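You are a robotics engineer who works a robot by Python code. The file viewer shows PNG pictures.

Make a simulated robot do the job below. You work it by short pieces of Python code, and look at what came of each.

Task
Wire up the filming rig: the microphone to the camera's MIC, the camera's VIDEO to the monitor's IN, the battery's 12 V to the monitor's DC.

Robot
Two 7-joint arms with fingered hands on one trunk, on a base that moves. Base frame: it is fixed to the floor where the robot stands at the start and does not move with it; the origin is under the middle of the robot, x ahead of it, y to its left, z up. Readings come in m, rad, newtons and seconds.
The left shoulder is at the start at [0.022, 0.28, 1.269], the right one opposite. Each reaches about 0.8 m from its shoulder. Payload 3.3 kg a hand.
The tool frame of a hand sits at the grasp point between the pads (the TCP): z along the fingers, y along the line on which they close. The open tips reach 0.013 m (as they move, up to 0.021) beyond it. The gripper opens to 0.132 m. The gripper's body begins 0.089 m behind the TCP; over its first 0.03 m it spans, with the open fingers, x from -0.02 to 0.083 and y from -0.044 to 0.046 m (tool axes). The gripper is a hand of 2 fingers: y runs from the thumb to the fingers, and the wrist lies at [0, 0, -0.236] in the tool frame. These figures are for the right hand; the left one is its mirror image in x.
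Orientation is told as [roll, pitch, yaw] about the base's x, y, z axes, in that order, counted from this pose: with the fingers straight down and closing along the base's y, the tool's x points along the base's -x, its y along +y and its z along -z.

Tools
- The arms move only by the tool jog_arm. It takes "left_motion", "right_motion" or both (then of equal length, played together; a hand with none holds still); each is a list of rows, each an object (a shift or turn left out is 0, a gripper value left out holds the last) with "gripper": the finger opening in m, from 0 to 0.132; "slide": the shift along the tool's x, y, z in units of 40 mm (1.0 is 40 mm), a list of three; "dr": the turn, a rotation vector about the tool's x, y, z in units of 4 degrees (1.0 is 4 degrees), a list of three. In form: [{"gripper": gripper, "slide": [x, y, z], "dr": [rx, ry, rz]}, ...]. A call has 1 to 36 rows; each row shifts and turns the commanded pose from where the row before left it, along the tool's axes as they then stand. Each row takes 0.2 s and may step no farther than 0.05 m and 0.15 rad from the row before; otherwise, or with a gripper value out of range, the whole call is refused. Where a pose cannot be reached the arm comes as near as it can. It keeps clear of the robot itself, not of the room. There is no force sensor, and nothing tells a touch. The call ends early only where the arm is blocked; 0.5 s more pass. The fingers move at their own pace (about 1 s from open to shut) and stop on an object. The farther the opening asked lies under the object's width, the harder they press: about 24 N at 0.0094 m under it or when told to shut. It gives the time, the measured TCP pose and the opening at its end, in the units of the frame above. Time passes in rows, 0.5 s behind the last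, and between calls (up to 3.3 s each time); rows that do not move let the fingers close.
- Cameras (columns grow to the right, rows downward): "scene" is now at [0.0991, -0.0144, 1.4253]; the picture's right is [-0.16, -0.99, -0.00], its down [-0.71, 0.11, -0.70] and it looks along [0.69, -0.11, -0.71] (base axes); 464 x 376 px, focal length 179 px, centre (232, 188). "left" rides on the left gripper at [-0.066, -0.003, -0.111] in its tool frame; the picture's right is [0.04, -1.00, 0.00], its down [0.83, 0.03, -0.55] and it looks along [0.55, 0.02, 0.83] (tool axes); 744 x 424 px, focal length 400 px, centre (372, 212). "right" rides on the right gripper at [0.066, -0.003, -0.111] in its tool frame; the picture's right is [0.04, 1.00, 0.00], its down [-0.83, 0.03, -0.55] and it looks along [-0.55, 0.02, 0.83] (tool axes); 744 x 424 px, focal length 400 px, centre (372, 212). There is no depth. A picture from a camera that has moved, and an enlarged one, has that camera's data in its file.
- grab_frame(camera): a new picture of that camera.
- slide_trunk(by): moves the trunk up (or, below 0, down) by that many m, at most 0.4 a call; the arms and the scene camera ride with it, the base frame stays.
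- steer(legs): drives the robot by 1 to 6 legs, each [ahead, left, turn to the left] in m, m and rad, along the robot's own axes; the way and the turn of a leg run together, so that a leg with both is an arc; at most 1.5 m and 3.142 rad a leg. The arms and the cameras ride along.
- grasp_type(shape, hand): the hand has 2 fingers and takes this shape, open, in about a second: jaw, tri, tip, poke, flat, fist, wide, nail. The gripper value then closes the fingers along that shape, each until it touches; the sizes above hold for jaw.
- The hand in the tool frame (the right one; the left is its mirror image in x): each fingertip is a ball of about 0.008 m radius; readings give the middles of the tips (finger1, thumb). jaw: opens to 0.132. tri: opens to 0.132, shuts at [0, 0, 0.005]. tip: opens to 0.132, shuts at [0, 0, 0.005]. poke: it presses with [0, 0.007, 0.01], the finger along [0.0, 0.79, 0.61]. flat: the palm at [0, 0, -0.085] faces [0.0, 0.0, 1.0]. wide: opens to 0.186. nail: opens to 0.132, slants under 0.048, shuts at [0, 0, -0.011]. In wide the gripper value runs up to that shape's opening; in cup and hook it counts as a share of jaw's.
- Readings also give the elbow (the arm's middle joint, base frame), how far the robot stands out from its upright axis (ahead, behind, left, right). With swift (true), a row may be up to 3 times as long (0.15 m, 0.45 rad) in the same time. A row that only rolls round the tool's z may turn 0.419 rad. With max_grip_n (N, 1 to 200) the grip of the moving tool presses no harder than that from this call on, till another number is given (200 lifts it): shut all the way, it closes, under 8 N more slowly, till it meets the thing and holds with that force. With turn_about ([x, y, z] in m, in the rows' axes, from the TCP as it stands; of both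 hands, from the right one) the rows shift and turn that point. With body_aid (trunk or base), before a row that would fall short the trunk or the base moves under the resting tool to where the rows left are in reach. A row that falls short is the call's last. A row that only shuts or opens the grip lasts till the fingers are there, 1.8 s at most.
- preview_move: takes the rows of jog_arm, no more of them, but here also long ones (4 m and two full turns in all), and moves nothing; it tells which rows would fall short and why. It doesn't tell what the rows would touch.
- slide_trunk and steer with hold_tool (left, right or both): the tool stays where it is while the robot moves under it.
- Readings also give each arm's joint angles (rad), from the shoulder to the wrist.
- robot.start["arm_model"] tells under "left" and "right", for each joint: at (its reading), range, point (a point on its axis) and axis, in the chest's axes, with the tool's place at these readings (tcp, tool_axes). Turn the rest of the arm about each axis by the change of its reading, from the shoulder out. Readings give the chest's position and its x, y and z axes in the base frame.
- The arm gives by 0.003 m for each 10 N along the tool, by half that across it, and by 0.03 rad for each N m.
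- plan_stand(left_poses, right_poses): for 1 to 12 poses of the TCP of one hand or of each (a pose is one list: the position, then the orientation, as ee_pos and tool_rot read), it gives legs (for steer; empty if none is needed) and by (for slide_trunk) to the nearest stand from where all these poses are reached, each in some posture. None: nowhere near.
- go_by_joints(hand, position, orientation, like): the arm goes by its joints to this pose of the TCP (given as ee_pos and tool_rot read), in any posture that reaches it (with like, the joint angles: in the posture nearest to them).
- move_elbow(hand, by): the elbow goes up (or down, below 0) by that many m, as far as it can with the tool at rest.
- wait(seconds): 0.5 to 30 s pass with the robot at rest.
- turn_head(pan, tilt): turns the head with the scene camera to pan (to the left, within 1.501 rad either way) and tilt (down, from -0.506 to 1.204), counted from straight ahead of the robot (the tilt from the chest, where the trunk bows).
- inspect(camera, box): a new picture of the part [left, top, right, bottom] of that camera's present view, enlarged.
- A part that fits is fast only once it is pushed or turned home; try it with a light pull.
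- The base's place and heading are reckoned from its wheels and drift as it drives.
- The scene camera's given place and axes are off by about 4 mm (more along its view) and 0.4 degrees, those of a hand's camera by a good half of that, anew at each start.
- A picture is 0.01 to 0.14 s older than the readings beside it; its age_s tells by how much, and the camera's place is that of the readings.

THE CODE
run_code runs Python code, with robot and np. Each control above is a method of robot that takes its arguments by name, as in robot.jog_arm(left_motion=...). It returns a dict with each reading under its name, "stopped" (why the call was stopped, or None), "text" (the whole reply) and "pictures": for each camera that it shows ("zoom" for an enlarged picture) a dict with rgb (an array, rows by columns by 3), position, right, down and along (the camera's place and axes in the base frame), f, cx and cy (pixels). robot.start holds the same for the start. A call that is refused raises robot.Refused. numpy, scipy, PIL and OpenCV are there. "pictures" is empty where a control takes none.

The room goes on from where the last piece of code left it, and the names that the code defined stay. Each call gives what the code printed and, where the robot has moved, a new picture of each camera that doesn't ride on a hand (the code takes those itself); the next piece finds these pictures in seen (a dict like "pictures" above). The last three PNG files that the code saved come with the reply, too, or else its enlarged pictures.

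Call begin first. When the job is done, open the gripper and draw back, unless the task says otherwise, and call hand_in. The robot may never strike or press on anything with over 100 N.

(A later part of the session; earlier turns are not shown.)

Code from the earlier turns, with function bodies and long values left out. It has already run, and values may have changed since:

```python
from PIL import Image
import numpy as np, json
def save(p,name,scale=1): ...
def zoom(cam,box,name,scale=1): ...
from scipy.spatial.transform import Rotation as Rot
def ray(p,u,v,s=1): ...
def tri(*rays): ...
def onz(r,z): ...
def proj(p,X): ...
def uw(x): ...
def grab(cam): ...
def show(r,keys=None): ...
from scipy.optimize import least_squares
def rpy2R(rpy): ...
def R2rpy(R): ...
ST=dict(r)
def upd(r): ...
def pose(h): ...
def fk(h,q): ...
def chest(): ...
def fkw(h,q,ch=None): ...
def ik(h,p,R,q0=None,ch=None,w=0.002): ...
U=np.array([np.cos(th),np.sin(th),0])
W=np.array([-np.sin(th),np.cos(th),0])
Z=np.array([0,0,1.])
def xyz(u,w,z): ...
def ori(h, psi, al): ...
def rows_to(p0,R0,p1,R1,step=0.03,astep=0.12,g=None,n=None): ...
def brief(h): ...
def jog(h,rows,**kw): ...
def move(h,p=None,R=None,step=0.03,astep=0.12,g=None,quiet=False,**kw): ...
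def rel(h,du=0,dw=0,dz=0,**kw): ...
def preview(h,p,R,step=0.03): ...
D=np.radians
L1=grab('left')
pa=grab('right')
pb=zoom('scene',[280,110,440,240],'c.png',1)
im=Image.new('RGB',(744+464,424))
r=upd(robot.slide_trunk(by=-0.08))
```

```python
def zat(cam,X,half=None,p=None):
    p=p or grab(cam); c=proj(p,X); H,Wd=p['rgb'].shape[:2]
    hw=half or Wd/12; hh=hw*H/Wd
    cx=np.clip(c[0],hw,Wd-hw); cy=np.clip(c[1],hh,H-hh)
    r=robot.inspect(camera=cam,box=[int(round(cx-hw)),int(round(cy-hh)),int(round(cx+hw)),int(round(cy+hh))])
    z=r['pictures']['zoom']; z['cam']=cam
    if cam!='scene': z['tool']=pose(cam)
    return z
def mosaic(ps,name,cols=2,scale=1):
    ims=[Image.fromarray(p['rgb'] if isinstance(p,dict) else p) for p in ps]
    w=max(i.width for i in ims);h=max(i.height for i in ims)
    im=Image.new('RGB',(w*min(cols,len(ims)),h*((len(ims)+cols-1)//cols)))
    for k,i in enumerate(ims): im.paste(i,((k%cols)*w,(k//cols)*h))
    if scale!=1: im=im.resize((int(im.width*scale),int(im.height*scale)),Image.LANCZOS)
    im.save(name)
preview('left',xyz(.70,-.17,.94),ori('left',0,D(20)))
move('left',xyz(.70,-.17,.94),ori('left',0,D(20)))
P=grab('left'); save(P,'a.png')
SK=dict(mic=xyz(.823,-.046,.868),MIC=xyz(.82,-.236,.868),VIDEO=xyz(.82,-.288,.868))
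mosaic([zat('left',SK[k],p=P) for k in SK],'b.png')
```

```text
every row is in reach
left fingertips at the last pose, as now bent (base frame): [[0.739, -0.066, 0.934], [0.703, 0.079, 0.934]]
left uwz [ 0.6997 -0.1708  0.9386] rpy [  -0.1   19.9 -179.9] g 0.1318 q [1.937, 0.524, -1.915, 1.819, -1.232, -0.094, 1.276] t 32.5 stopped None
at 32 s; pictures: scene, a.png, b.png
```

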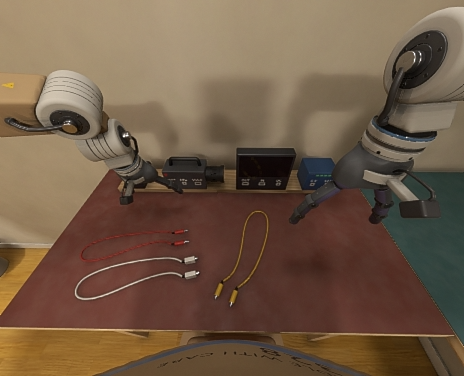

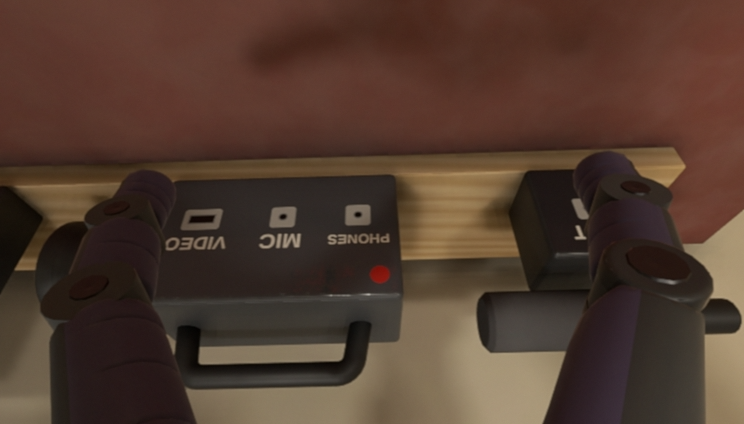

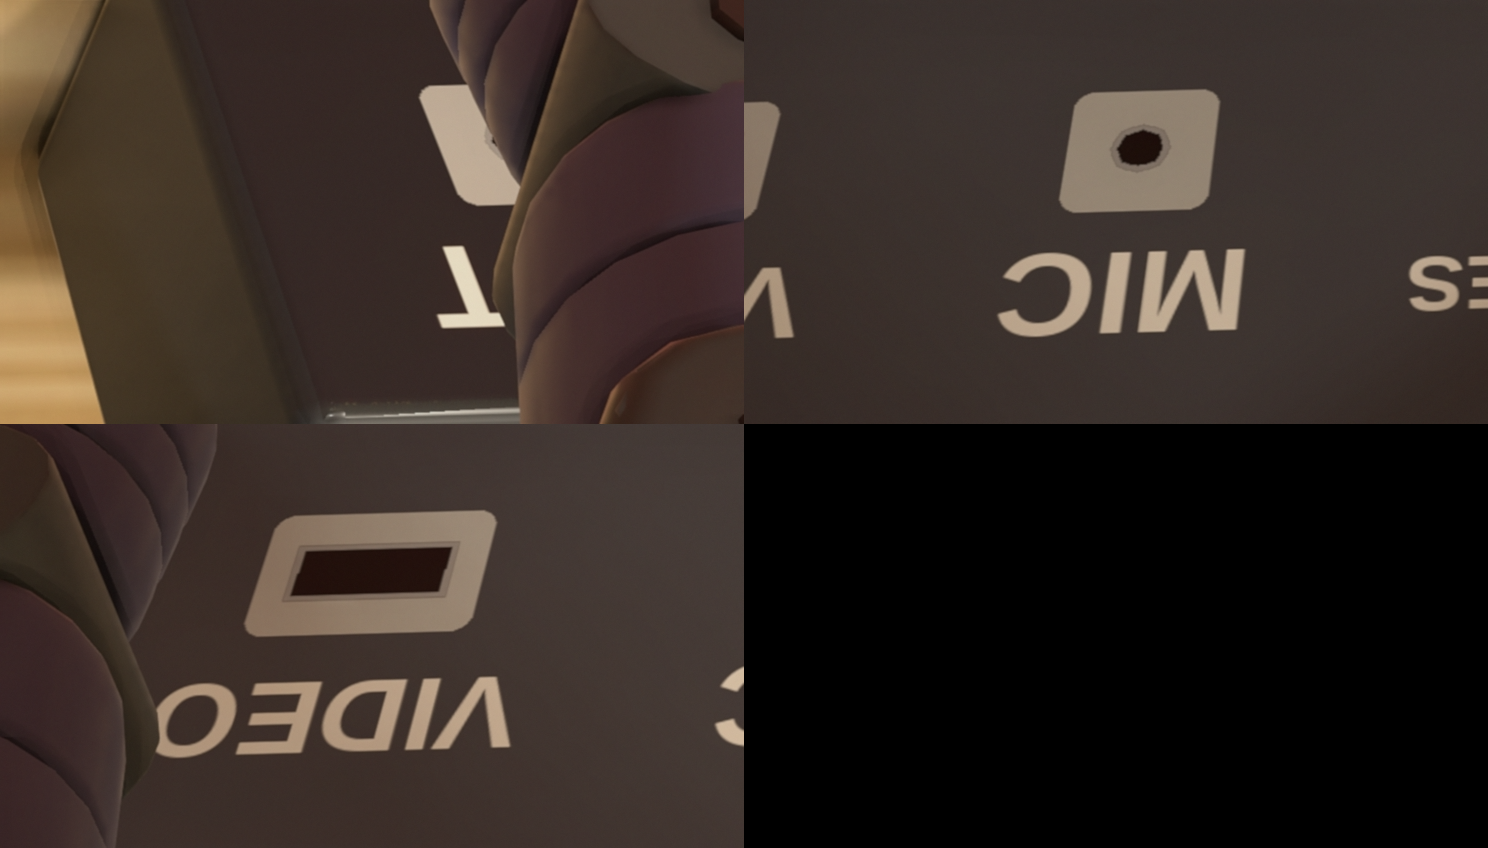

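```python
import cv2
from scipy import ndimage as ni
def holes(p):
    g=p['rgb'].astype(float).mean(2); g=ni.gaussian_filter(g,1)
    t,_=cv2.threshold(g.astype(np.uint8),0,255,cv2.THRESH_OTSU)
    out=[]
    for t in (t,0.5*(t+np.percentile(g,99))):
        lab,n=ni.label(g>t)
        for i,sl in enumerate(ni.find_objects(lab)):
            m=lab[sl]==i+1
            if m.sum()<800: continue
            if sl[0].start==0 or sl[1].start==0 or sl[0].stop==g.shape[0] or sl[1].stop==g.shape[1]: continue
            f=ni.binary_fill_holes(m); hmask=f&~m
            if hmask.sum()<60: continue
            cnt=cv2.findContours(f.astype(np.uint8),cv2.RETR_EXTERNAL,cv2.CHAIN_APPROX_NONE)[0][0]
            if cv2.contourArea(cnt)/cv2.contourArea(cv2.convexHull(cnt))<0.95: continue
            gs=g[sl]; lo=np.percentile(gs[hmask],10); hi=np.median(gs[m])
            dark=f&(gs<lo+0.3*(hi-lo))&ni.binary_dilation(hmask,iterations=2)
            cy,cx=ni.center_of_mass(dark); py,px=ni.center_of_mass(f)
            if np.hypot(cy-py,cx-px)>0.08*np.sqrt(f.sum()) or dark.sum()/f.sum()>0.35: continue
            out.append((cx+sl[1].start,cy+sl[0].start,dark.sum(),f.sum(),px+sl[1].start,py+sl[0].start))
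        if out: break
    return out
CAL={c:np.zeros(6) for c in ('left','right','scene')}
def cp(p,cal=None):
    c=CAL[p['cam']] if cal is None else cal
    Rc=np.array([p['right'],p['down'],p['along']]).T; u_,_,vt=np.linalg.svd(Rc); Rc=u_@vt
    R2=Rc@Rot.from_rotvec(c[3:]).as_matrix(); q=dict(p); q.update(position=np.array(p['position'])+Rc@c[:3],right=R2[:,0],down=R2[:,1],along=R2[:,2]); return q
OBS=[]
def lite(z): return {k:v for k,v in z.items() if k!='rgb'}
def obs_sock(cam,names,tol=0.012,keep=True):
    P=grab(cam); zs=[]
    for k in names:
        c=proj(P,SK[k]); H,Wd=P['rgb'].shape[:2]
        if not(15<c[0]<Wd-15 and 15<c[1]<H-15): continue
        z=zat(cam,SK[k],p=P); zs.append(z); e=proj(cp(z),SK[k]); dist=np.linalg.norm(SK[k]-z['position'])
        hs=[h for h in holes(z) if np.hypot(h[0]-e[0],h[1]-e[1])*dist/z['f']<tol]
        if hs:
            h=min(hs,key=lambda h:np.hypot(h[0]-e[0],h[1]-e[1]))
            if keep: OBS.append((k,lite(z),np.array(h[:2])))
            print(cam,k,np.round(h,1),'off mm',((np.array(h[:2])-e)*dist/z['f']*1000).round(2))
        else: print(cam,k,'none')
    return zs
SK['PH']=xyz(.82,-.186,.868)
names=['mic','PH','MIC','VIDEO']
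obs_sock('left',names)
for (u,w,z,ps,al) in [(.72,-.09,.92,0,20),(.72,-.25,.90,0,35),(.74,-.22,.90,-35,25),(.73,-.16,.92,30,10),(.72,-.12,.88,10,45)]:
    move('left',xyz(u,w,z),ori('left',D(ps),D(al)))
    obs_sock('left',names)
save(grab('left'),'a.png')
```

```text
left mic none
left PH [  396.    149.7  1142.  17723.    395.2   152.6] off mm [ 2.93 -6.86]
left MIC [  395.9   147.7  1128.  17327.    395.9   151. ] off mm [ 2.67 -7.4 ]
left VIDEO [  371.1   147.1  6324.  26658.    372.1   149.3] off mm [-0.32 -8.03]
left uwz [ 0.7205 -0.0885  0.921 ] rpy [  -0.1   19.9 -180. ] g 0.1318 q [1.925, 0.717, -1.997, 1.723, -1.134, -0.082, 0.983] t 33.7 stopped None
left mic [  461.6   143.   1457.  22368.    461.2   146.8] off mm [ 9.54 -7.06]
left PH [  314.7   155.8  1439.  21659.    315.7   159.5] off mm [-6.03 -6.23]
left MIC none
left VIDEO none
left uwz [ 0.7206 -0.2481  0.9001] rpy [   0.1   35.  -180.1] g 0.1318 q [1.796, 0.279, -1.969, 1.843, -1.168, -0.52, 1.529] t 35.9 stopped None
left PH none
left MIC [  483.3   193.9  1846.  27665.    482.3   196.5] off mm [10.74 -1.9 ]
left VIDEO [  442.7   195.1 10137.  41993.    442.8   196.9] off mm [ 7.11 -1.85]
left uwz [ 0.7405 -0.2215  0.8992] rpy [  0.1  25.2 144.8] g 0.1318 q [1.847, 0.515, -2.028, 1.639, -0.838, -0.024, 0.52] t 38.2 stopped None
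left PH [  373.7   137.6  3112.  46080.    377.5   141.4] off mm [ 0.08 -6.13]
left MIC [  343.2   154.6  2039.  30300.    348.    157.9] off mm [-2.33 -5.21]
left VIDEO [  308.    170.6  7660.  32228.    312.1   171.7] off mm [-6.16 -3.98]
left uwz [ 0.7275 -0.1612  0.9203] rpy [  -0.2   10.  -149.7] g 0.1318 q [1.918, 0.286, -2.066, 1.333, -1.248, 0.213, 1.559] t 40.7 stopped None
left mic none
left PH [  470.2   134.1  1647.  24886.    465.1   137.5] off mm [ 9.   -7.26]
left MIC none
left VIDEO [  116.2   264.   4115.  12891.    117.8   265. ] off mm [-4.74  5.1 ]
left uwz [ 0.7204 -0.1189  0.8802] rpy [  -0.1   45.  -170.3] g 0.1318 q [1.82, 0.555, -2.211, 2.042, -1.028, -0.848, 1.58] t 42.3 stopped None
left mic none
left PH [  352.8   244.9  2381.  35637.    352.5   246. ] off mm [-1.9   3.18]
left MIC none
at 42 s; pictures: scene, a.png
```

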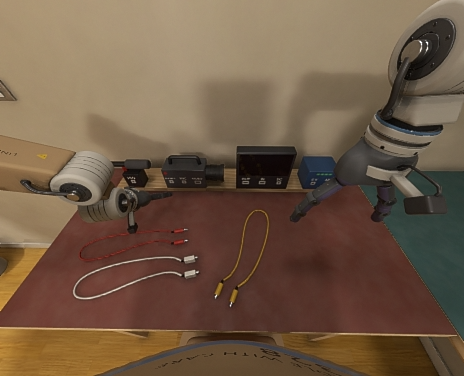

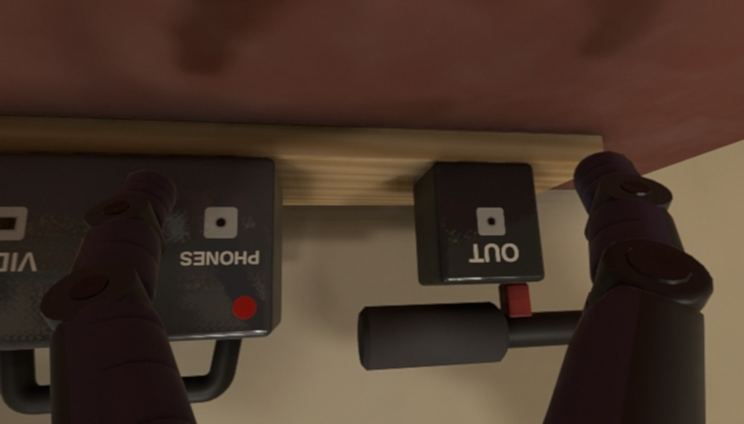

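```python
def bundle(cams=('left',),obs=None,verbose=True):
    obs=obs or OBS; ks=sorted({o[0] for o in obs})
    def unpack(x):
        cal={c:CAL[c] for c in CAL}
        for i,c in enumerate(cams): cal[c]=x[6*i:6*i+6]
        return cal,{k:x[6*len(cams)+3*i:6*len(cams)+3*i+3] for i,k in enumerate(ks)}
    def f(x):
        cal,S=unpack(x); res=[]
        for k,p,uv in obs:
            q=cp(p,cal[p['cam']]); d=np.linalg.norm(S[k]-q['position'])
            res.append((proj(q,S[k])-uv)*d/q['f']/(0.0004 if p['cam']!='scene' else 0.0008))
        for c in cams: res+= [cal[c][:3]/0.003,cal[c][3:]/0.005]
        return np.concatenate(res)
    x0=np.concatenate([CAL[c] for c in cams]+[SK[k] for k in ks])
    s=least_squares(f,x0,x_scale=0.001,loss='soft_l1'); cal,S=unpack(s.x)
    CAL.update(cal); SK.update(S)
    if verbose:
        for c in cams: print(c,CAL[c][:3]*1000,np.degrees(CAL[c][3:]))
        for k in ks: print(k,uw(SK[k]),sum(o[0]==k for o in obs))
        print('res mm',[ (o[0],o[1]['cam'][0],round(float(np.linalg.norm(s.fun[2*i:2*i+2])*.4),2)) for i,o in enumerate(obs)])
z=zat('left',xyz(.81,-.04,.872)); print(holes(z))
h=holes(z)[0]; OBS.append(('mic',lite(z),np.array(h[:2])))
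bundle()
for (u,w,z,ps,al) in [(.73,-.05,.88,0,40),(.73,-.05,.93,-25,10),(.74,-.07,.90,30,20),(.74,-.24,.91,25,20),(.74,-.26,.93,-10,5)]:
    if w<-.2 and ps==25: rel('left',-.04,0,.03,quiet=True)
    move('left',xyz(u,w,z),ori('left',D(ps),D(al)))
    obs_sock('left',names,tol=.006)
bundle()
```

```text
[(np.float64(398.1896955503513), np.float64(219.78629976580797), np.int64(1708), np.int64(25777), np.float64(395.0515963843737), np.float64(220.57787950498505))]
left [ 0.3286 -3.1708  2.7549] [-0.7981 -0.134   0.2909]
MIC [ 0.7983 -0.2277  0.8749] 3
PH [ 0.8001 -0.1821  0.8739] 5
VIDEO [ 0.7988 -0.278   0.8747] 4
mic [ 0.8032 -0.0413  0.8741] 2
res mm [('PH', 'l', 0.46), ('MIC', 'l', 0.19), ('VIDEO', 'l', 0.63), ('mic', 'l', 0.21), ('PH', 'l', 0.22), ('MIC', 'l', 0.12), ('VIDEO', 'l', 0.78), ('PH', 'l', 0.25), ('MIC', 'l', 0.19), ('VIDEO', 'l', 0.37), ('PH', 'l', 0.5), ('VIDEO', 'l', 16.25), ('PH', 'l', 0.42), ('mic', 'l', 0.2)]
left uwz [ 0.7301 -0.0502  0.8783] rpy [   0.1   40.  -180. ] g 0.1318 q [1.826, 0.974, -2.168, 1.97, -0.674, -0.585, 0.792] t 43.9 stopped None
left mic [  374.5   220.7  2184.  32716.    373.8   222.1] off mm [-0.11  0.14]
left PH none
left MIC [  108.5   222.2  2136.  31728.    111.8   223.7] off mm [ 1.25 -1.03]
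left uwz [ 0.7297 -0.0505  0.9323] rpy [  0.   10.  154.9] g 0.1318 q [2.0, 0.634, -2.182, 1.356, -1.1, 0.339, 0.302] t 45.6 stopped None
left mic [  361.    209.3  1354.  20961.    363.2   213.6] off mm [-1.48 -0.41]
left PH [  359.1   220.8   759.  12239.    361.    224.2] off mm [-1.46  0.57]
left MIC [  359.3   219.4   634.  10216.    361.8   222.2] off mm [-1.03  0.58]
left VIDEO none
left uwz [ 0.7403 -0.0697  0.8983] rpy [   0.1   20.2 -149.8] g 0.1318 q [1.833, 0.546, -1.997, 1.496, -1.243, -0.131, 1.461] t 47.7 stopped None
left mic [  379.5   213.7  1684.  25746.    375.1   217. ] off mm [ 0.37 -0.56]
left PH none
left uwz [ 0.7417 -0.239   0.908 ] rpy [  -0.2   19.6 -154.6] g 0.1318 q [1.857, 0.073, -1.993, 1.309, -1.281, 0.009, 1.669] t 50.8 stopped None
left mic none
left PH [  388.2   214.5  1369.  20875.    384.2   217.8] off mm [0.68 0.13]
left MIC [  367.3   214.4  1735.  26099.    364.1   219. ] off mm [-0.15 -0.47]
left VIDEO [  364.9   208.1 12860.  53586.    359.9   210.9] off mm [ 0.54 -1.15]
left uwz [ 0.7397 -0.2594  0.93  ] rpy [  -0.2    5.3 -190.1] g 0.1318 q [1.92, 0.002, -2.131, 1.025, -1.182, 0.487, 0.874] t 53.0 stopped None
left PH [  394.2   198.9  1473.  22591.    394.6   204.4] off mm [ 0.42 -1.06]
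left MIC [  376.7   206.4  1352.  20772.    376.9   211.7] off mm [-0.23 -0.62]
left VIDEO [  374.8   202.5  6931.  29407.    375.2   206.4] off mm [ 0.09 -1.31]
left [-0.0423  0.5872  1.4905] [-0.1755 -0.0599  0.2089]
MIC [ 0.7986 -0.2279  0.8763] 7
PH [ 0.7992 -0.1821  0.8764] 8
VIDEO [ 0.7979 -0.2778  0.8766] 6
mic [ 0.8022 -0.0417  0.8761] 5
res mm [('PH', 'l', 0.26), ('MIC', 'l', 0.17), ('VIDEO', 'l', 0.48), ('mic', 'l', 0.37), ('PH', 'l', 0.65), ('MIC', 'l', 0.18), ('VIDEO', 'l', 0.49), ('PH', 'l', 0.35), ('MIC', 'l', 0.51), ('VIDEO', 'l', 0.25), ('PH', 'l', 0.24), ('VIDEO', 'l', 18.1), ('PH', 'l', 1.03), ('mic', 'l', 0.44), ('mic', 'l', 0.17), ('MIC', 'l', 0.55), ('mic', 'l', 0.88), ('PH', 'l', 0.37), ('MIC', 'l', 0.84), ('mic', 'l', 0.13), ('PH', 'l', 0.02), ('MIC', 'l', 0.02), ('VIDEO', 'l', 0.23), ('PH', 'l', 0.33), ('MIC', 'l', 0.25), ('VIDEO', 'l', 0.31)]
at 53 s; pictures: scene, 112_zoom.png, 113_zoom.png, 114_zoom.png
```

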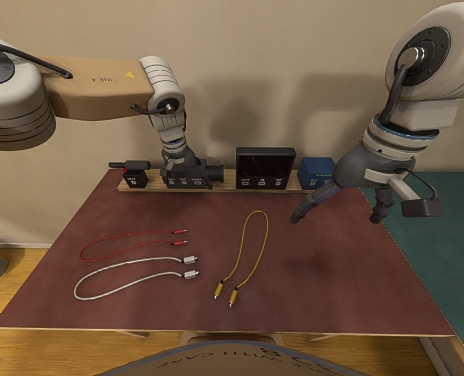

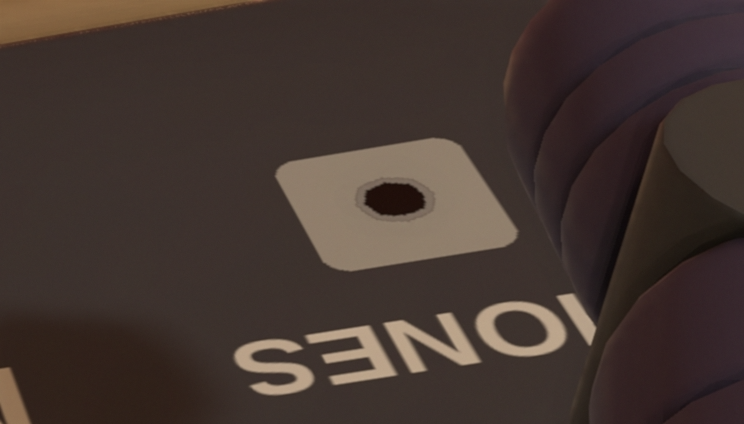

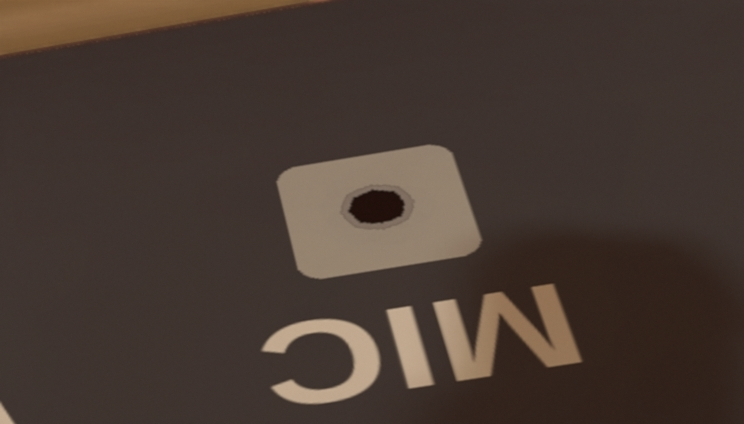

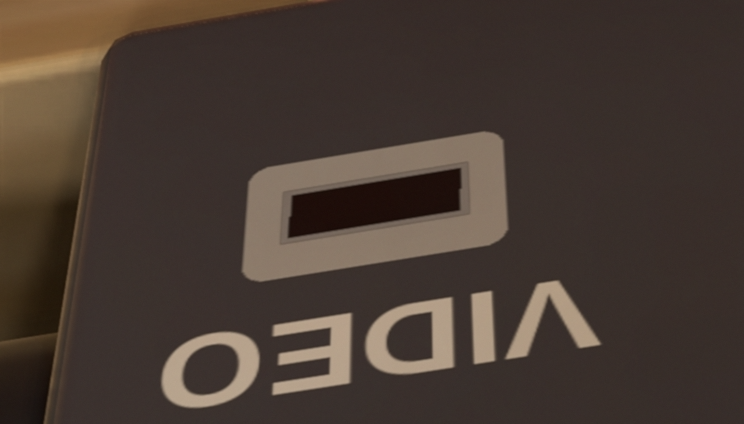

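```python
OBS[:]=[o for i,o in enumerate(OBS) if i!=11]
move('left',xyz(.62,-.15,.97),ori('left',D(-45),D(10)))
SK.update(mOUT=xyz(.795,-.462,.876),IN=xyz(.794,-.52,.876),DC=xyz(.793,-.58,.876),V5=xyz(.791,-.71,.876),V12=xyz(.79,-.755,.876))
move('right',xyz(.70,-.54,.93),ori('right',0,D(25)))
P=grab('right'); save(P,'a.png')
for k in ['mOUT','IN','DC','V5','V12']: print(k,proj(P,SK[k]))
zs=obs_sock('right',['mOUT','IN','DC'],tol=.015,keep=False); mosaic(zs,'b.png')
```

```text
left uwz [ 0.6192 -0.1518  0.9708] rpy [  0.1  10.1 135.1] g 0.1318 q [2.189, 0.693, -2.058, 2.009, -1.136, 0.279, 0.517] t 55.3 stopped None
right uwz [ 0.6994 -0.5401  0.9315] rpy [ -0.1 -25.2  -0.1] g 0.131 q [2.012, 0.216, -2.054, 1.826, -1.101, -0.145, 1.587] t 58.1 stopped None
mOUT [495.7583 209.4198]
IN [399.6559 205.2954]
DC [298.3124 200.9777]
V5 [ 71.9706 191.4897]
V12 [ -9.0244 187.8051]
right mOUT [  481.7   202.9  6866.  28702.    479.6   205.1] off mm [11.73 -0.91]
right IN [  458.4   203.9  7030.  29521.    457.1   206.1] off mm [ 8.85 -0.7 ]
right DC [  462.1   207.5  2794.  19991.    461.1   209.4] off mm [ 8.83 -0.44]
at 58 s; pictures: scene, a.png, b.png
```

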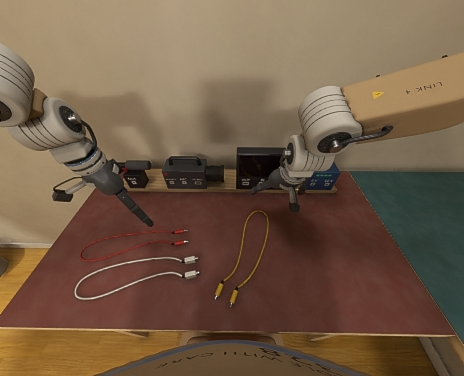

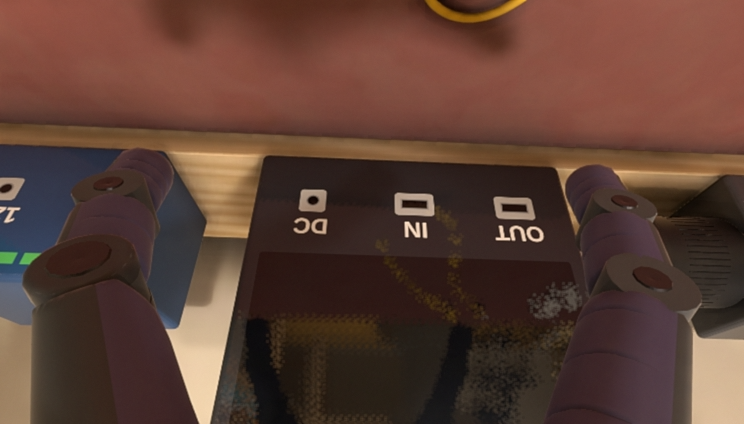

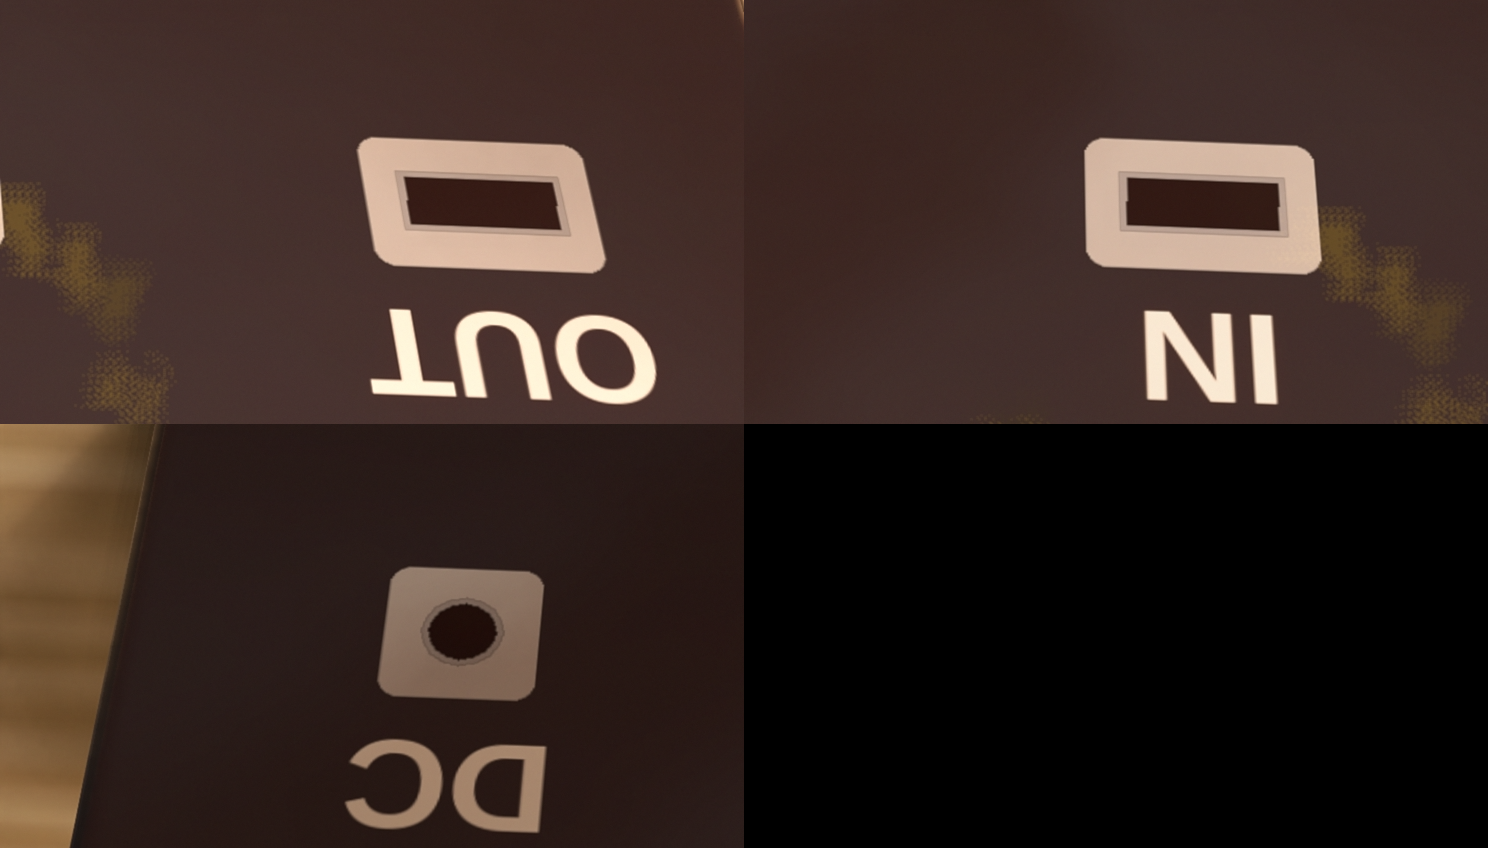

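```python
for k,d in (('mOUT',.0117),('IN',.0088),('DC',.0088),('V5',.006),('V12',.006)): SK[k]=SK[k]+d*W
rn=['mOUT','IN','DC','V5','V12']
obs_sock('right',rn,tol=.01)
for (u,w,z,ps,al) in [(.72,-.55,.88,0,45),(.73,-.54,.91,30,20),(.72,-.56,.93,-30,10),(.72,-.72,.93,-10,10),(.72,-.73,.88,0,42),(.73,-.71,.90,35,25),(.73,-.72,.90,-30,25)]:
    move('right',xyz(u,w,z),ori('right',D(ps),D(al)))
    obs_sock('right',rn,tol=.01)
bundle(('left','right'))
save(grab('right'),'a.png')
```

```text
right mOUT [  368.2   199.9  6940.  29011.    366.1   202.1] off mm [-0.42 -1.35]
right IN [  374.7   203.8  7029.  29532.    373.5   206.1] off mm [ 0.05 -1.  ]
right DC [  372.    204.5  2768.  19734.    371.2   206.4] off mm [-0.15 -0.74]
right V5 none
right uwz [ 0.7214 -0.5495  0.8785] rpy [ -0.1 -44.9   0.1] g 0.131 q [1.824, 0.15, -2.213, 1.925, -1.068, -0.761, 1.766] t 59.2 stopped None
right mOUT none
right IN [  364.6   182.  11727.  48543.    362.6   182.6] off mm [-0.73 -2.69]
right DC [  355.5   180.9  4639.  32430.    354.7   181.6] off mm [-1.38 -2.62]
right V5 none
right uwz [ 0.728  -0.5386  0.9102] rpy [  0.2 -19.9  30.1] g 0.131 q [1.941, 0.319, -2.107, 1.599, -0.88, 0.072, 0.789] t 60.9 stopped None
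right mOUT [  360.4   202.7  5757.  24230.    356.2   204.1] off mm [-1.01 -0.99]
right IN [  358.7   201.   8259.  34550.    353.9   202.7] off mm [-1.01 -0.86]
right DC [  352.    199.1  4859.  33866.    347.3   201.8] off mm [-1.5  -0.94]
right uwz [ 0.7219 -0.5612  0.9304] rpy [  0.2 -10.1 -30.1] g 0.131 q [1.922, 0.103, -2.014, 1.272, -1.288, 0.248, 1.689] t 63.1 stopped None
right mOUT [  361.8   195.4 12676.  52437.    364.4   199.7] off mm [-1.13 -1.67]
right IN [  370.8   195.9  9352.  39140.    373.2   199.5] off mm [-0.   -1.35]
right DC [  371.2   201.8  2712.  19383.    372.8   205.2] off mm [-0.01 -0.87]
right V5 [  438.4   186.6  1612.  11550.    440.5   188.8] off mm [ 7.93 -2.96]
right V12 [ 389.8  208.  1305.  9591.   391.6  210.4] off mm [ 2.59 -0.55]
right uwz [ 0.7206 -0.72    0.9282] rpy [  0.  -10.1 -10. ] g 0.131 q [2.039, 0.567, -2.199, 1.524, -1.121, 0.223, 1.117] t 64.8 stopped None
right DC [  390.6   186.4  3483.  24499.    389.4   190.4] off mm [-0.47 -2.64]
right V5 [  460.7   187.5  2940.  20563.    460.3   191. ] off mm [ 8.01 -2.22]
right V12 [  380.6   199.6  2738.  19303.    380.6   203.2] off mm [ 0.83 -1.21]
right uwz [ 0.7178 -0.7292  0.8818] rpy [  0.2 -42.1  -0.3] g 0.131 q [1.737, 0.97, -2.14, 2.046, -0.646, -0.73, 0.819] t 66.9 stopped None
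right DC [  362.1   188.7  4187.  29240.    358.3   189.7] off mm [-1.25 -2.62]
right V5 [  458.2   198.9  4434.  30909.    456.5   199.9] off mm [ 7.18 -1.19]
right V12 [  376.3   198.   4544.  31681.    375.4   199.1] off mm [ 0.22 -1.11]
right uwz [ 0.7302 -0.7102  0.9003] rpy [  0.2 -25.1  34.9] g 0.131 q [1.874, 0.864, -2.11, 1.658, -0.798, 0.068, 0.213] t 68.7 stopped None
right mOUT none
right IN [  352.2   203.6  2949.  12621.    348.7   204.1] off mm [-2.42 -1.17]
right DC [  344.8   200.8  1601.  11741.    341.3   201.7] off mm [-2.8  -1.24]
right V5 [  424.6   229.9  3970.  27961.    419.6   231.8] off mm [4.15 1.42]
right V12 [  344.8   202.4  6314.  44085.    338.5   204.6] off mm [-2.19 -0.76]
right uwz [ 0.7299 -0.7192  0.8994] rpy [ -0.2 -25.  -30. ] g 0.131 q [1.848, 0.55, -2.035, 1.669, -1.25, -0.257, 1.632] t 71.1 stopped None
right V5 none
right V12 [  408.4   205.8  3693.  25810.    410.6   208.6] off mm [ 2.86 -0.37]
left [0.0387 1.1904 1.1922] [ 0.0006 -0.103   0.1276]
right [1.8536 2.3428 1.2902] [ 0.1859 -0.1711  0.0249]
DC [ 0.7951 -0.5706  0.8752] 7
IN [ 0.7965 -0.5102  0.8749] 5
MIC [ 0.7983 -0.2279  0.8765] 7
PH [ 0.7991 -0.1822  0.8765] 8
V12 [ 0.7935 -0.7477  0.8753] 5
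V5 [ 0.7938 -0.6954  0.8753] 4
VIDEO [ 0.7977 -0.2778  0.8765] 5
mOUT [ 0.7943 -0.4513  0.8772] 3
mic [ 0.8021 -0.0417  0.8761] 5
res mm [('PH', 'l', 0.24), ('MIC', 'l', 0.17), ('VIDEO', 'l', 0.17), ('mic', 'l', 0.35), ('PH', 'l', 0.54), ('MIC', 'l', 0.24), ('VIDEO', 'l', 0.33), ('PH', 'l', 0.34), ('MIC', 'l', 0.4), ('VIDEO', 'l', 0.38), ('PH', 'l', 0.33), ('PH', 'l', 1.03), ('mic', 'l', 0.55), ('mic', 'l', 0.19), ('MIC', 'l', 0.36), ('mic', 'l', 0.84), ('PH', 'l', 0.38), ('MIC', 'l', 0.68), ('mic', 'l', 0.15), ('PH', 'l', 0.07), ('MIC', 'l', 0.13), ('VIDEO', 'l', 0.33), ('PH', 'l', 0.44), ('MIC', 'l', 0.26), ('VIDEO', 'l', 0.16), ('mOUT', 'r', 0.82), ('IN', 'r', 0.41), ('DC', 'r', 0.52), ('IN', 'r', 0.46), ('DC', 'r', 0.97), ('mOUT', 'r', 0.11), ('IN', 'r', 0.61), ('DC', 'r', 0.25), ('mOUT', 'r', 0.52), ('IN', 'r', 0.67), ('DC', 'r', 0.35), ('V5', 'r', 0.11), ('V12', 'r', 0.15), ('DC', 'r', 1.53), ('V5', 'r', 1.24), ('V12', 'r', 1.42), ('DC', 'r', 0.07), ('V5', 'r', 0.34), ('V12', 'r', 0.42), ('IN', 'r', 0.27), ('DC', 'r', 0.7), ('V5', 'r', 0.61), ('V12', 'r', 0.74), ('V12', 'r', 1.48)]
at 71 s; pictures: scene, a.png
```

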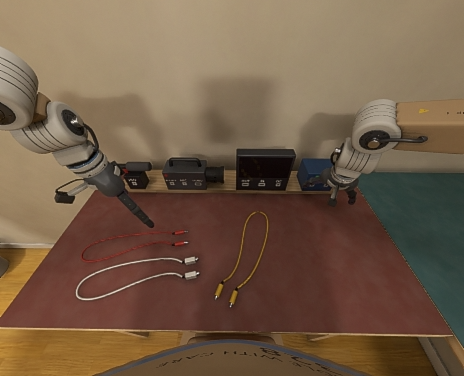

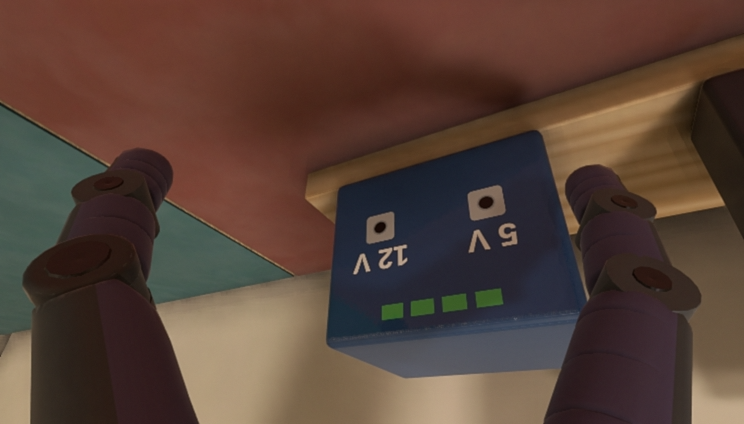

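```python
PSI0=D(-0.7); N=xyz(np.cos(PSI0),np.sin(PSI0),0); T=np.cross(Z,N)
move('right',xyz(.60,-.62,.98),ori('right',D(30),D(15)))
move('left',xyz(.60,-.24,.90),ori('left',D(-85),D(20)))
P=grab('left'); save(P,'a.png')
A1=zat('left',xyz(.61,-.235,.83),half=100,p=P); save(A1,'b.png',1.5)
move('left',xyz(.60,-.24,.90),ori('left',D(-20),D(10)))
A2=zat('left',xyz(.61,-.235,.83),half=100); save(A2,'c.png',1.5)
```

```text
right uwz [ 0.6006 -0.6195  0.9791] rpy [ -0.4 -14.7  30.5] g 0.131 q [2.107, 0.707, -1.88, 2.224, -1.22, 0.101, 0.997] t 73.3 stopped None
left uwz [ 0.6    -0.2396  0.9013] rpy [ 0.2 19.8 94.7] g 0.1318 q [1.93, 0.621, -2.059, 1.972, -0.857, 0.192, -0.129] t 74.8 stopped None
left uwz [ 0.6016 -0.2399  0.8981] rpy [ -0.1   9.9 160.5] g 0.1318 q [1.939, 0.372, -1.99, 2.037, -1.124, -0.014, 1.285] t 77.3 stopped None
at 77 s; pictures: scene, a.png, b.png, c.png
```

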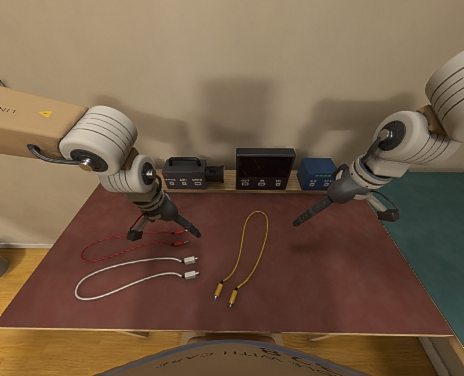

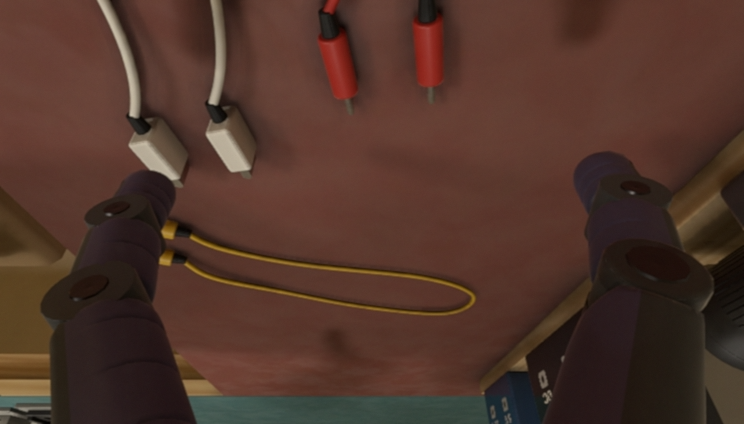

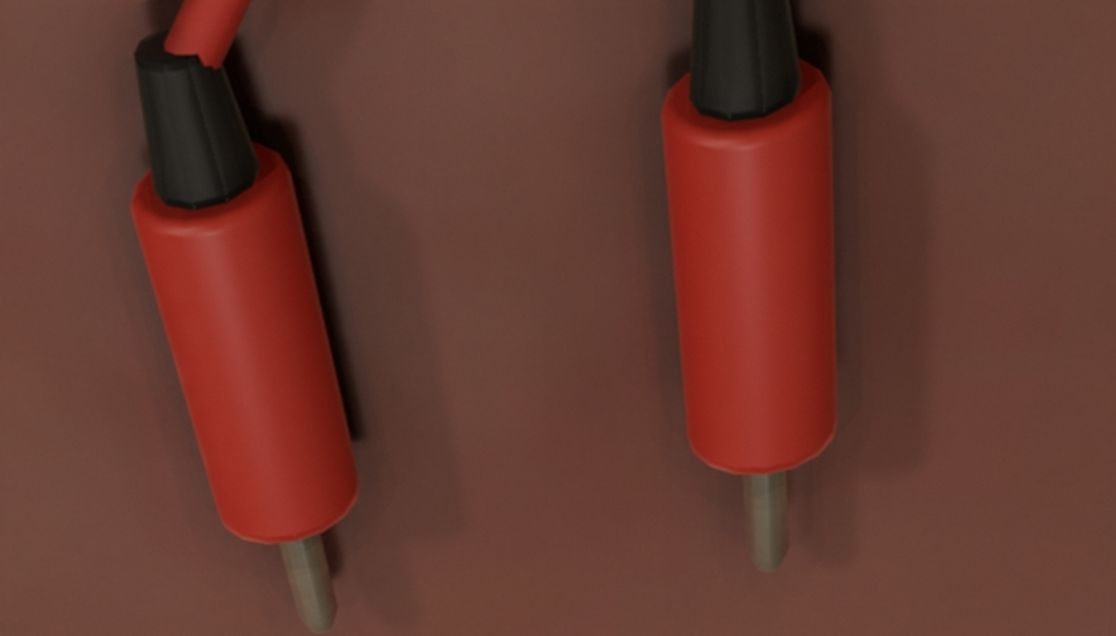

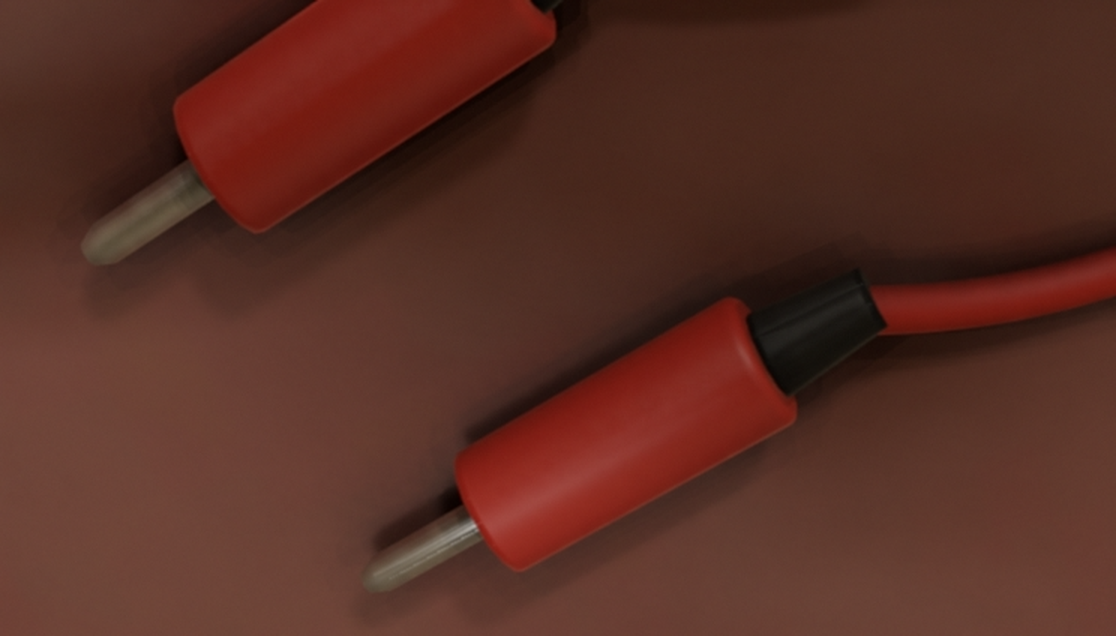

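```python
def T2(*a,s=1.5):
    x,e=tri(*[ray(cp(p),u,v,s) for p,u,v in a]); return x,e
tip,e=T2((A1,768,568),(A2,367,584)); print(uw(tip),e)
rear,e=T2((A1,747,92),(A2,768,354)); print(uw(rear),e)
front,e=T2((A1,762,436),(A2,484,516)); print(uw(front),e)
print('len body',np.linalg.norm(rear-front),'pin',np.linalg.norm(tip-front),'dia',158/1.5/A1['f']*((0.5*(rear+front)-A1['position'])@A1['along']),'pin dia',43/1.5/A1['f']*((tip-A1['position'])@A1['along']))
tip1,e=T2((A1,321,630),(A2,86,256)); print(uw(tip1),e)
front1,e=T2((A1,289,503),(A2,209,172)); print(uw(front1),e)
d=uw(tip-rear); print(np.degrees(np.arctan2(d[1],d[0])))
```

```text
[ 0.6303 -0.2611  0.8283] [0.0002 0.0002]
[ 0.6225 -0.2209  0.8272] [0.0002 0.0002]
[ 0.6279 -0.2488  0.8276] [0.0003 0.0003]
len body 0.028422886056992523 pin 0.012614943548345223 dia 0.012059075345698935 pin dia 0.003681350908997221
[ 0.5923 -0.269   0.8284] [0.0003 0.0003]
[ 0.5899 -0.2567  0.8276] [0.0006 0.0006]
-79.08570357860813
at 77 s; pictures: none, as the robot has not moved
```

```python
ZT=0.8215
def mid(h): return np.mean(ST[h+'_fingertips'],0)
def ballpos(h): p,R=pose(h); return p+R@mid(h)
def goball(h,X,R,**kw): return move(h,np.array(X)-R@mid(h),R,**kw)
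ax=(tip-rear); ax[2]=0; ax/=np.linalg.norm(ax)
G=rear+ax*0.012; G[2]=ZT+0.008
psi=np.arctan2(ax@W,ax@U); Rg=ori('left',psi,D(20))
jog('left',[{'gripper':0.022}]); print(ST['left_fingertips'])
goball('left',G+0.04*Z,Rg)
goball('left',G+0.018*Z,Rg,step=.01)
print(uw(ballpos('left')),uw(G))
P=grab('left'); P['cam']='left'; save(P,'a.png')
z=zat('left',G,half=120,p=P); save(z,'b.png',1.5)
print(proj(cp(z),G)*1.5,[proj(cp(z),pose('left')[0]+pose('left')[1]@np.array(f))*1.5 for f in ST['left_fingertips']])
```

```text
[[-0.0005, 0.0165, 0.0045], [-0.0003, -0.0201, 0.0059]]
left uwz [ 0.6224 -0.2296  0.8755] rpy [ -0.2  20.2 100.9] g 0.0215 q [1.868, 0.618, -2.094, 1.897, -0.806, 0.133, -0.105] t 81.8 stopped None
left uwz [ 0.6225 -0.2305  0.8538] rpy [  0.1  20.  101.1] g 0.0215 q [1.82, 0.593, -2.133, 1.862, -0.754, 0.101, -0.126] t 82.7 stopped None
[ 0.6233 -0.2324  0.8488] [ 0.6248 -0.2327  0.8295]
[558.2354 298.7412] [array([264.2041, 506.9873]), array([823.6747, 466.2386])]
at 83 s; pictures: scene, a.png, b.png
```

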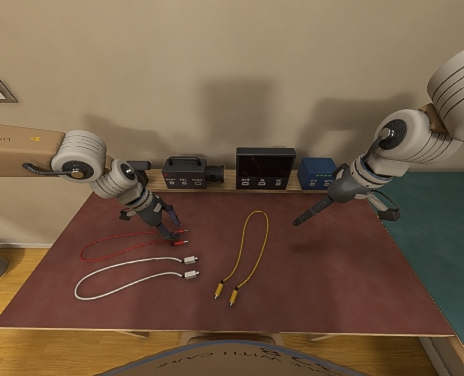

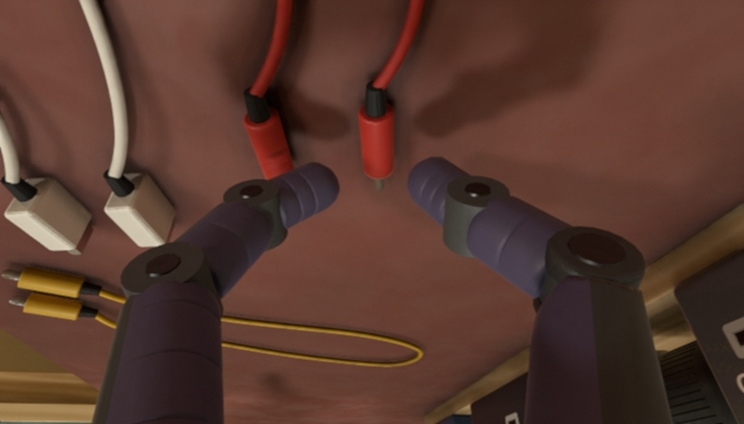

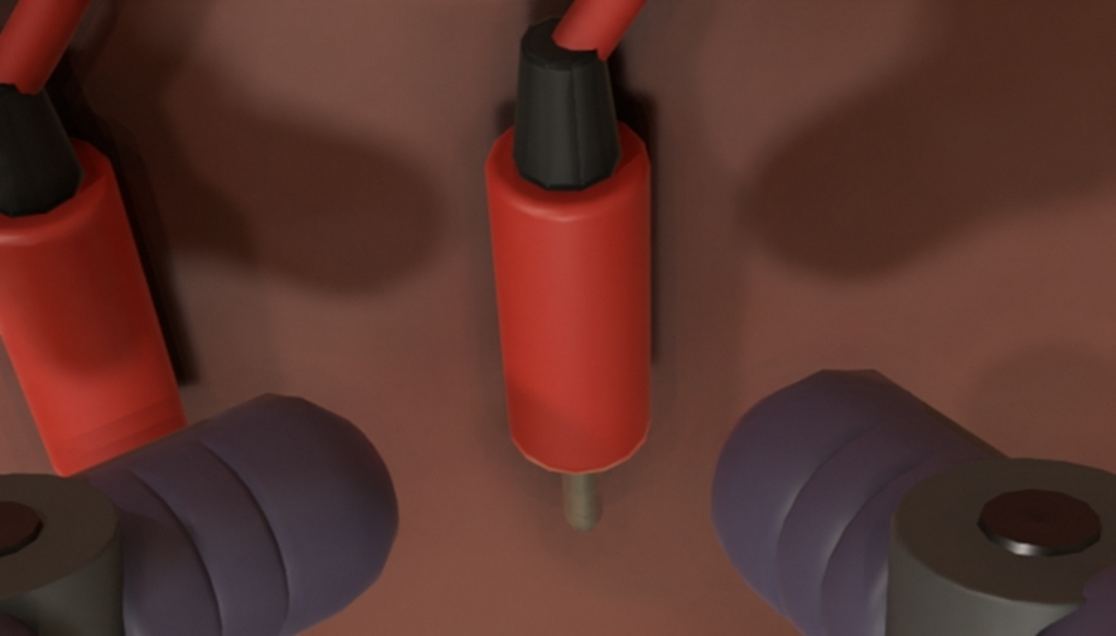

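```python
def drel(h,d,n=None,g=None,step=0.01,quiet=True,**kw):
    p0,R0=pose(h); r=jog(h,rows_to(p0,R0,p0+np.array(d),R0,step=step,g=g,n=n),**kw)
    if not quiet: brief(h)
    return r
goball('left',G+0.004*Z,Rg,step=.006)
for i in range(3):
    d=G-ballpos('left'); d[2]=-0.0018
    drel('left',d); print(uw(ballpos('left')),ST['left_fingertips'],ST['left_gripper_width'])
z=zat('left',G,half=120); save(z,'b.png',1.5)
```

```text
left uwz [ 0.6247 -0.2329  0.8367] rpy [  0.1  19.9 100.7] g 0.0215 q [1.78, 0.581, -2.143, 1.826, -0.733, 0.091, -0.161] t 83.7 stopped None
[ 0.6246 -0.2309  0.831 ] [[0.0008, 0.0192, 0.005], [-0.0003, -0.0201, 0.0059]] 0.0215
[ 0.6256 -0.2348  0.8299] [[0.0008, 0.0192, 0.005], [-0.0003, -0.0201, 0.0059]] 0.0218
[ 0.6256 -0.2347  0.8297] [[0.0008, 0.0192, 0.005], [-0.0003, -0.0201, 0.0059]] 0.0221
at 86 s; pictures: scene, b.png
```

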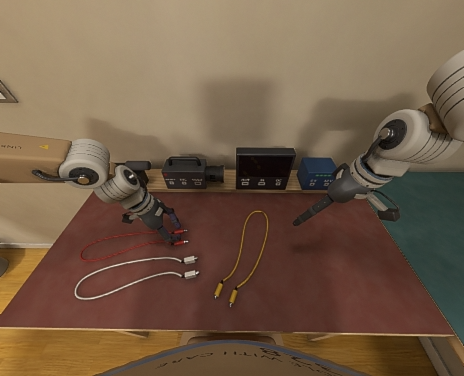

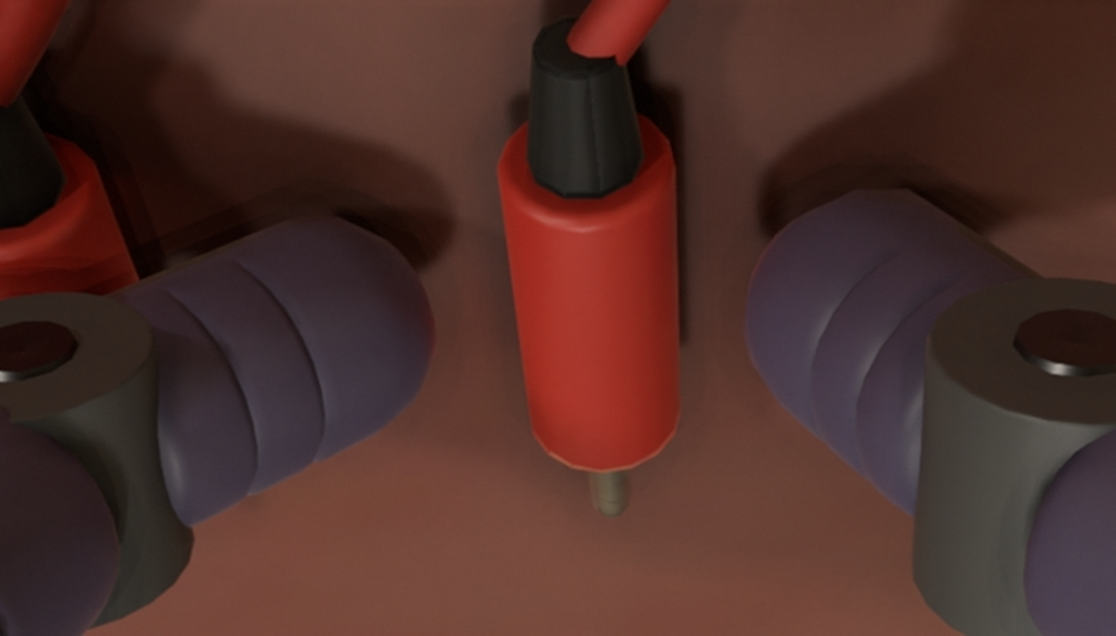

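```python
drel('left',0.0015*Z)
r=jog('left',[{'gripper':0.0}],max_grip_n=15); print(ST['left_gripper_width'],ST['left_fingertips'],uw(ballpos('left')))
z1=zat('left',ballpos('left'),half=120)
drel('left',0.03*Z,step=.006); print(ST['left_gripper_width'],uw(ballpos('left')))
z2=zat('left',ballpos('left'),half=120)
z3=zat('scene',ballpos('left'))
mosaic([z1,z2,z3,grab('left')],'a.png')
```

```text
0.0108 [[-0.0003, 0.014, 0.0055], [-0.0004, -0.0126, 0.0049]] [ 0.6245 -0.2306  0.8302]
0.0001 [ 0.6231 -0.2309  0.86  ]
at 88 s; pictures: scene, a.png
```

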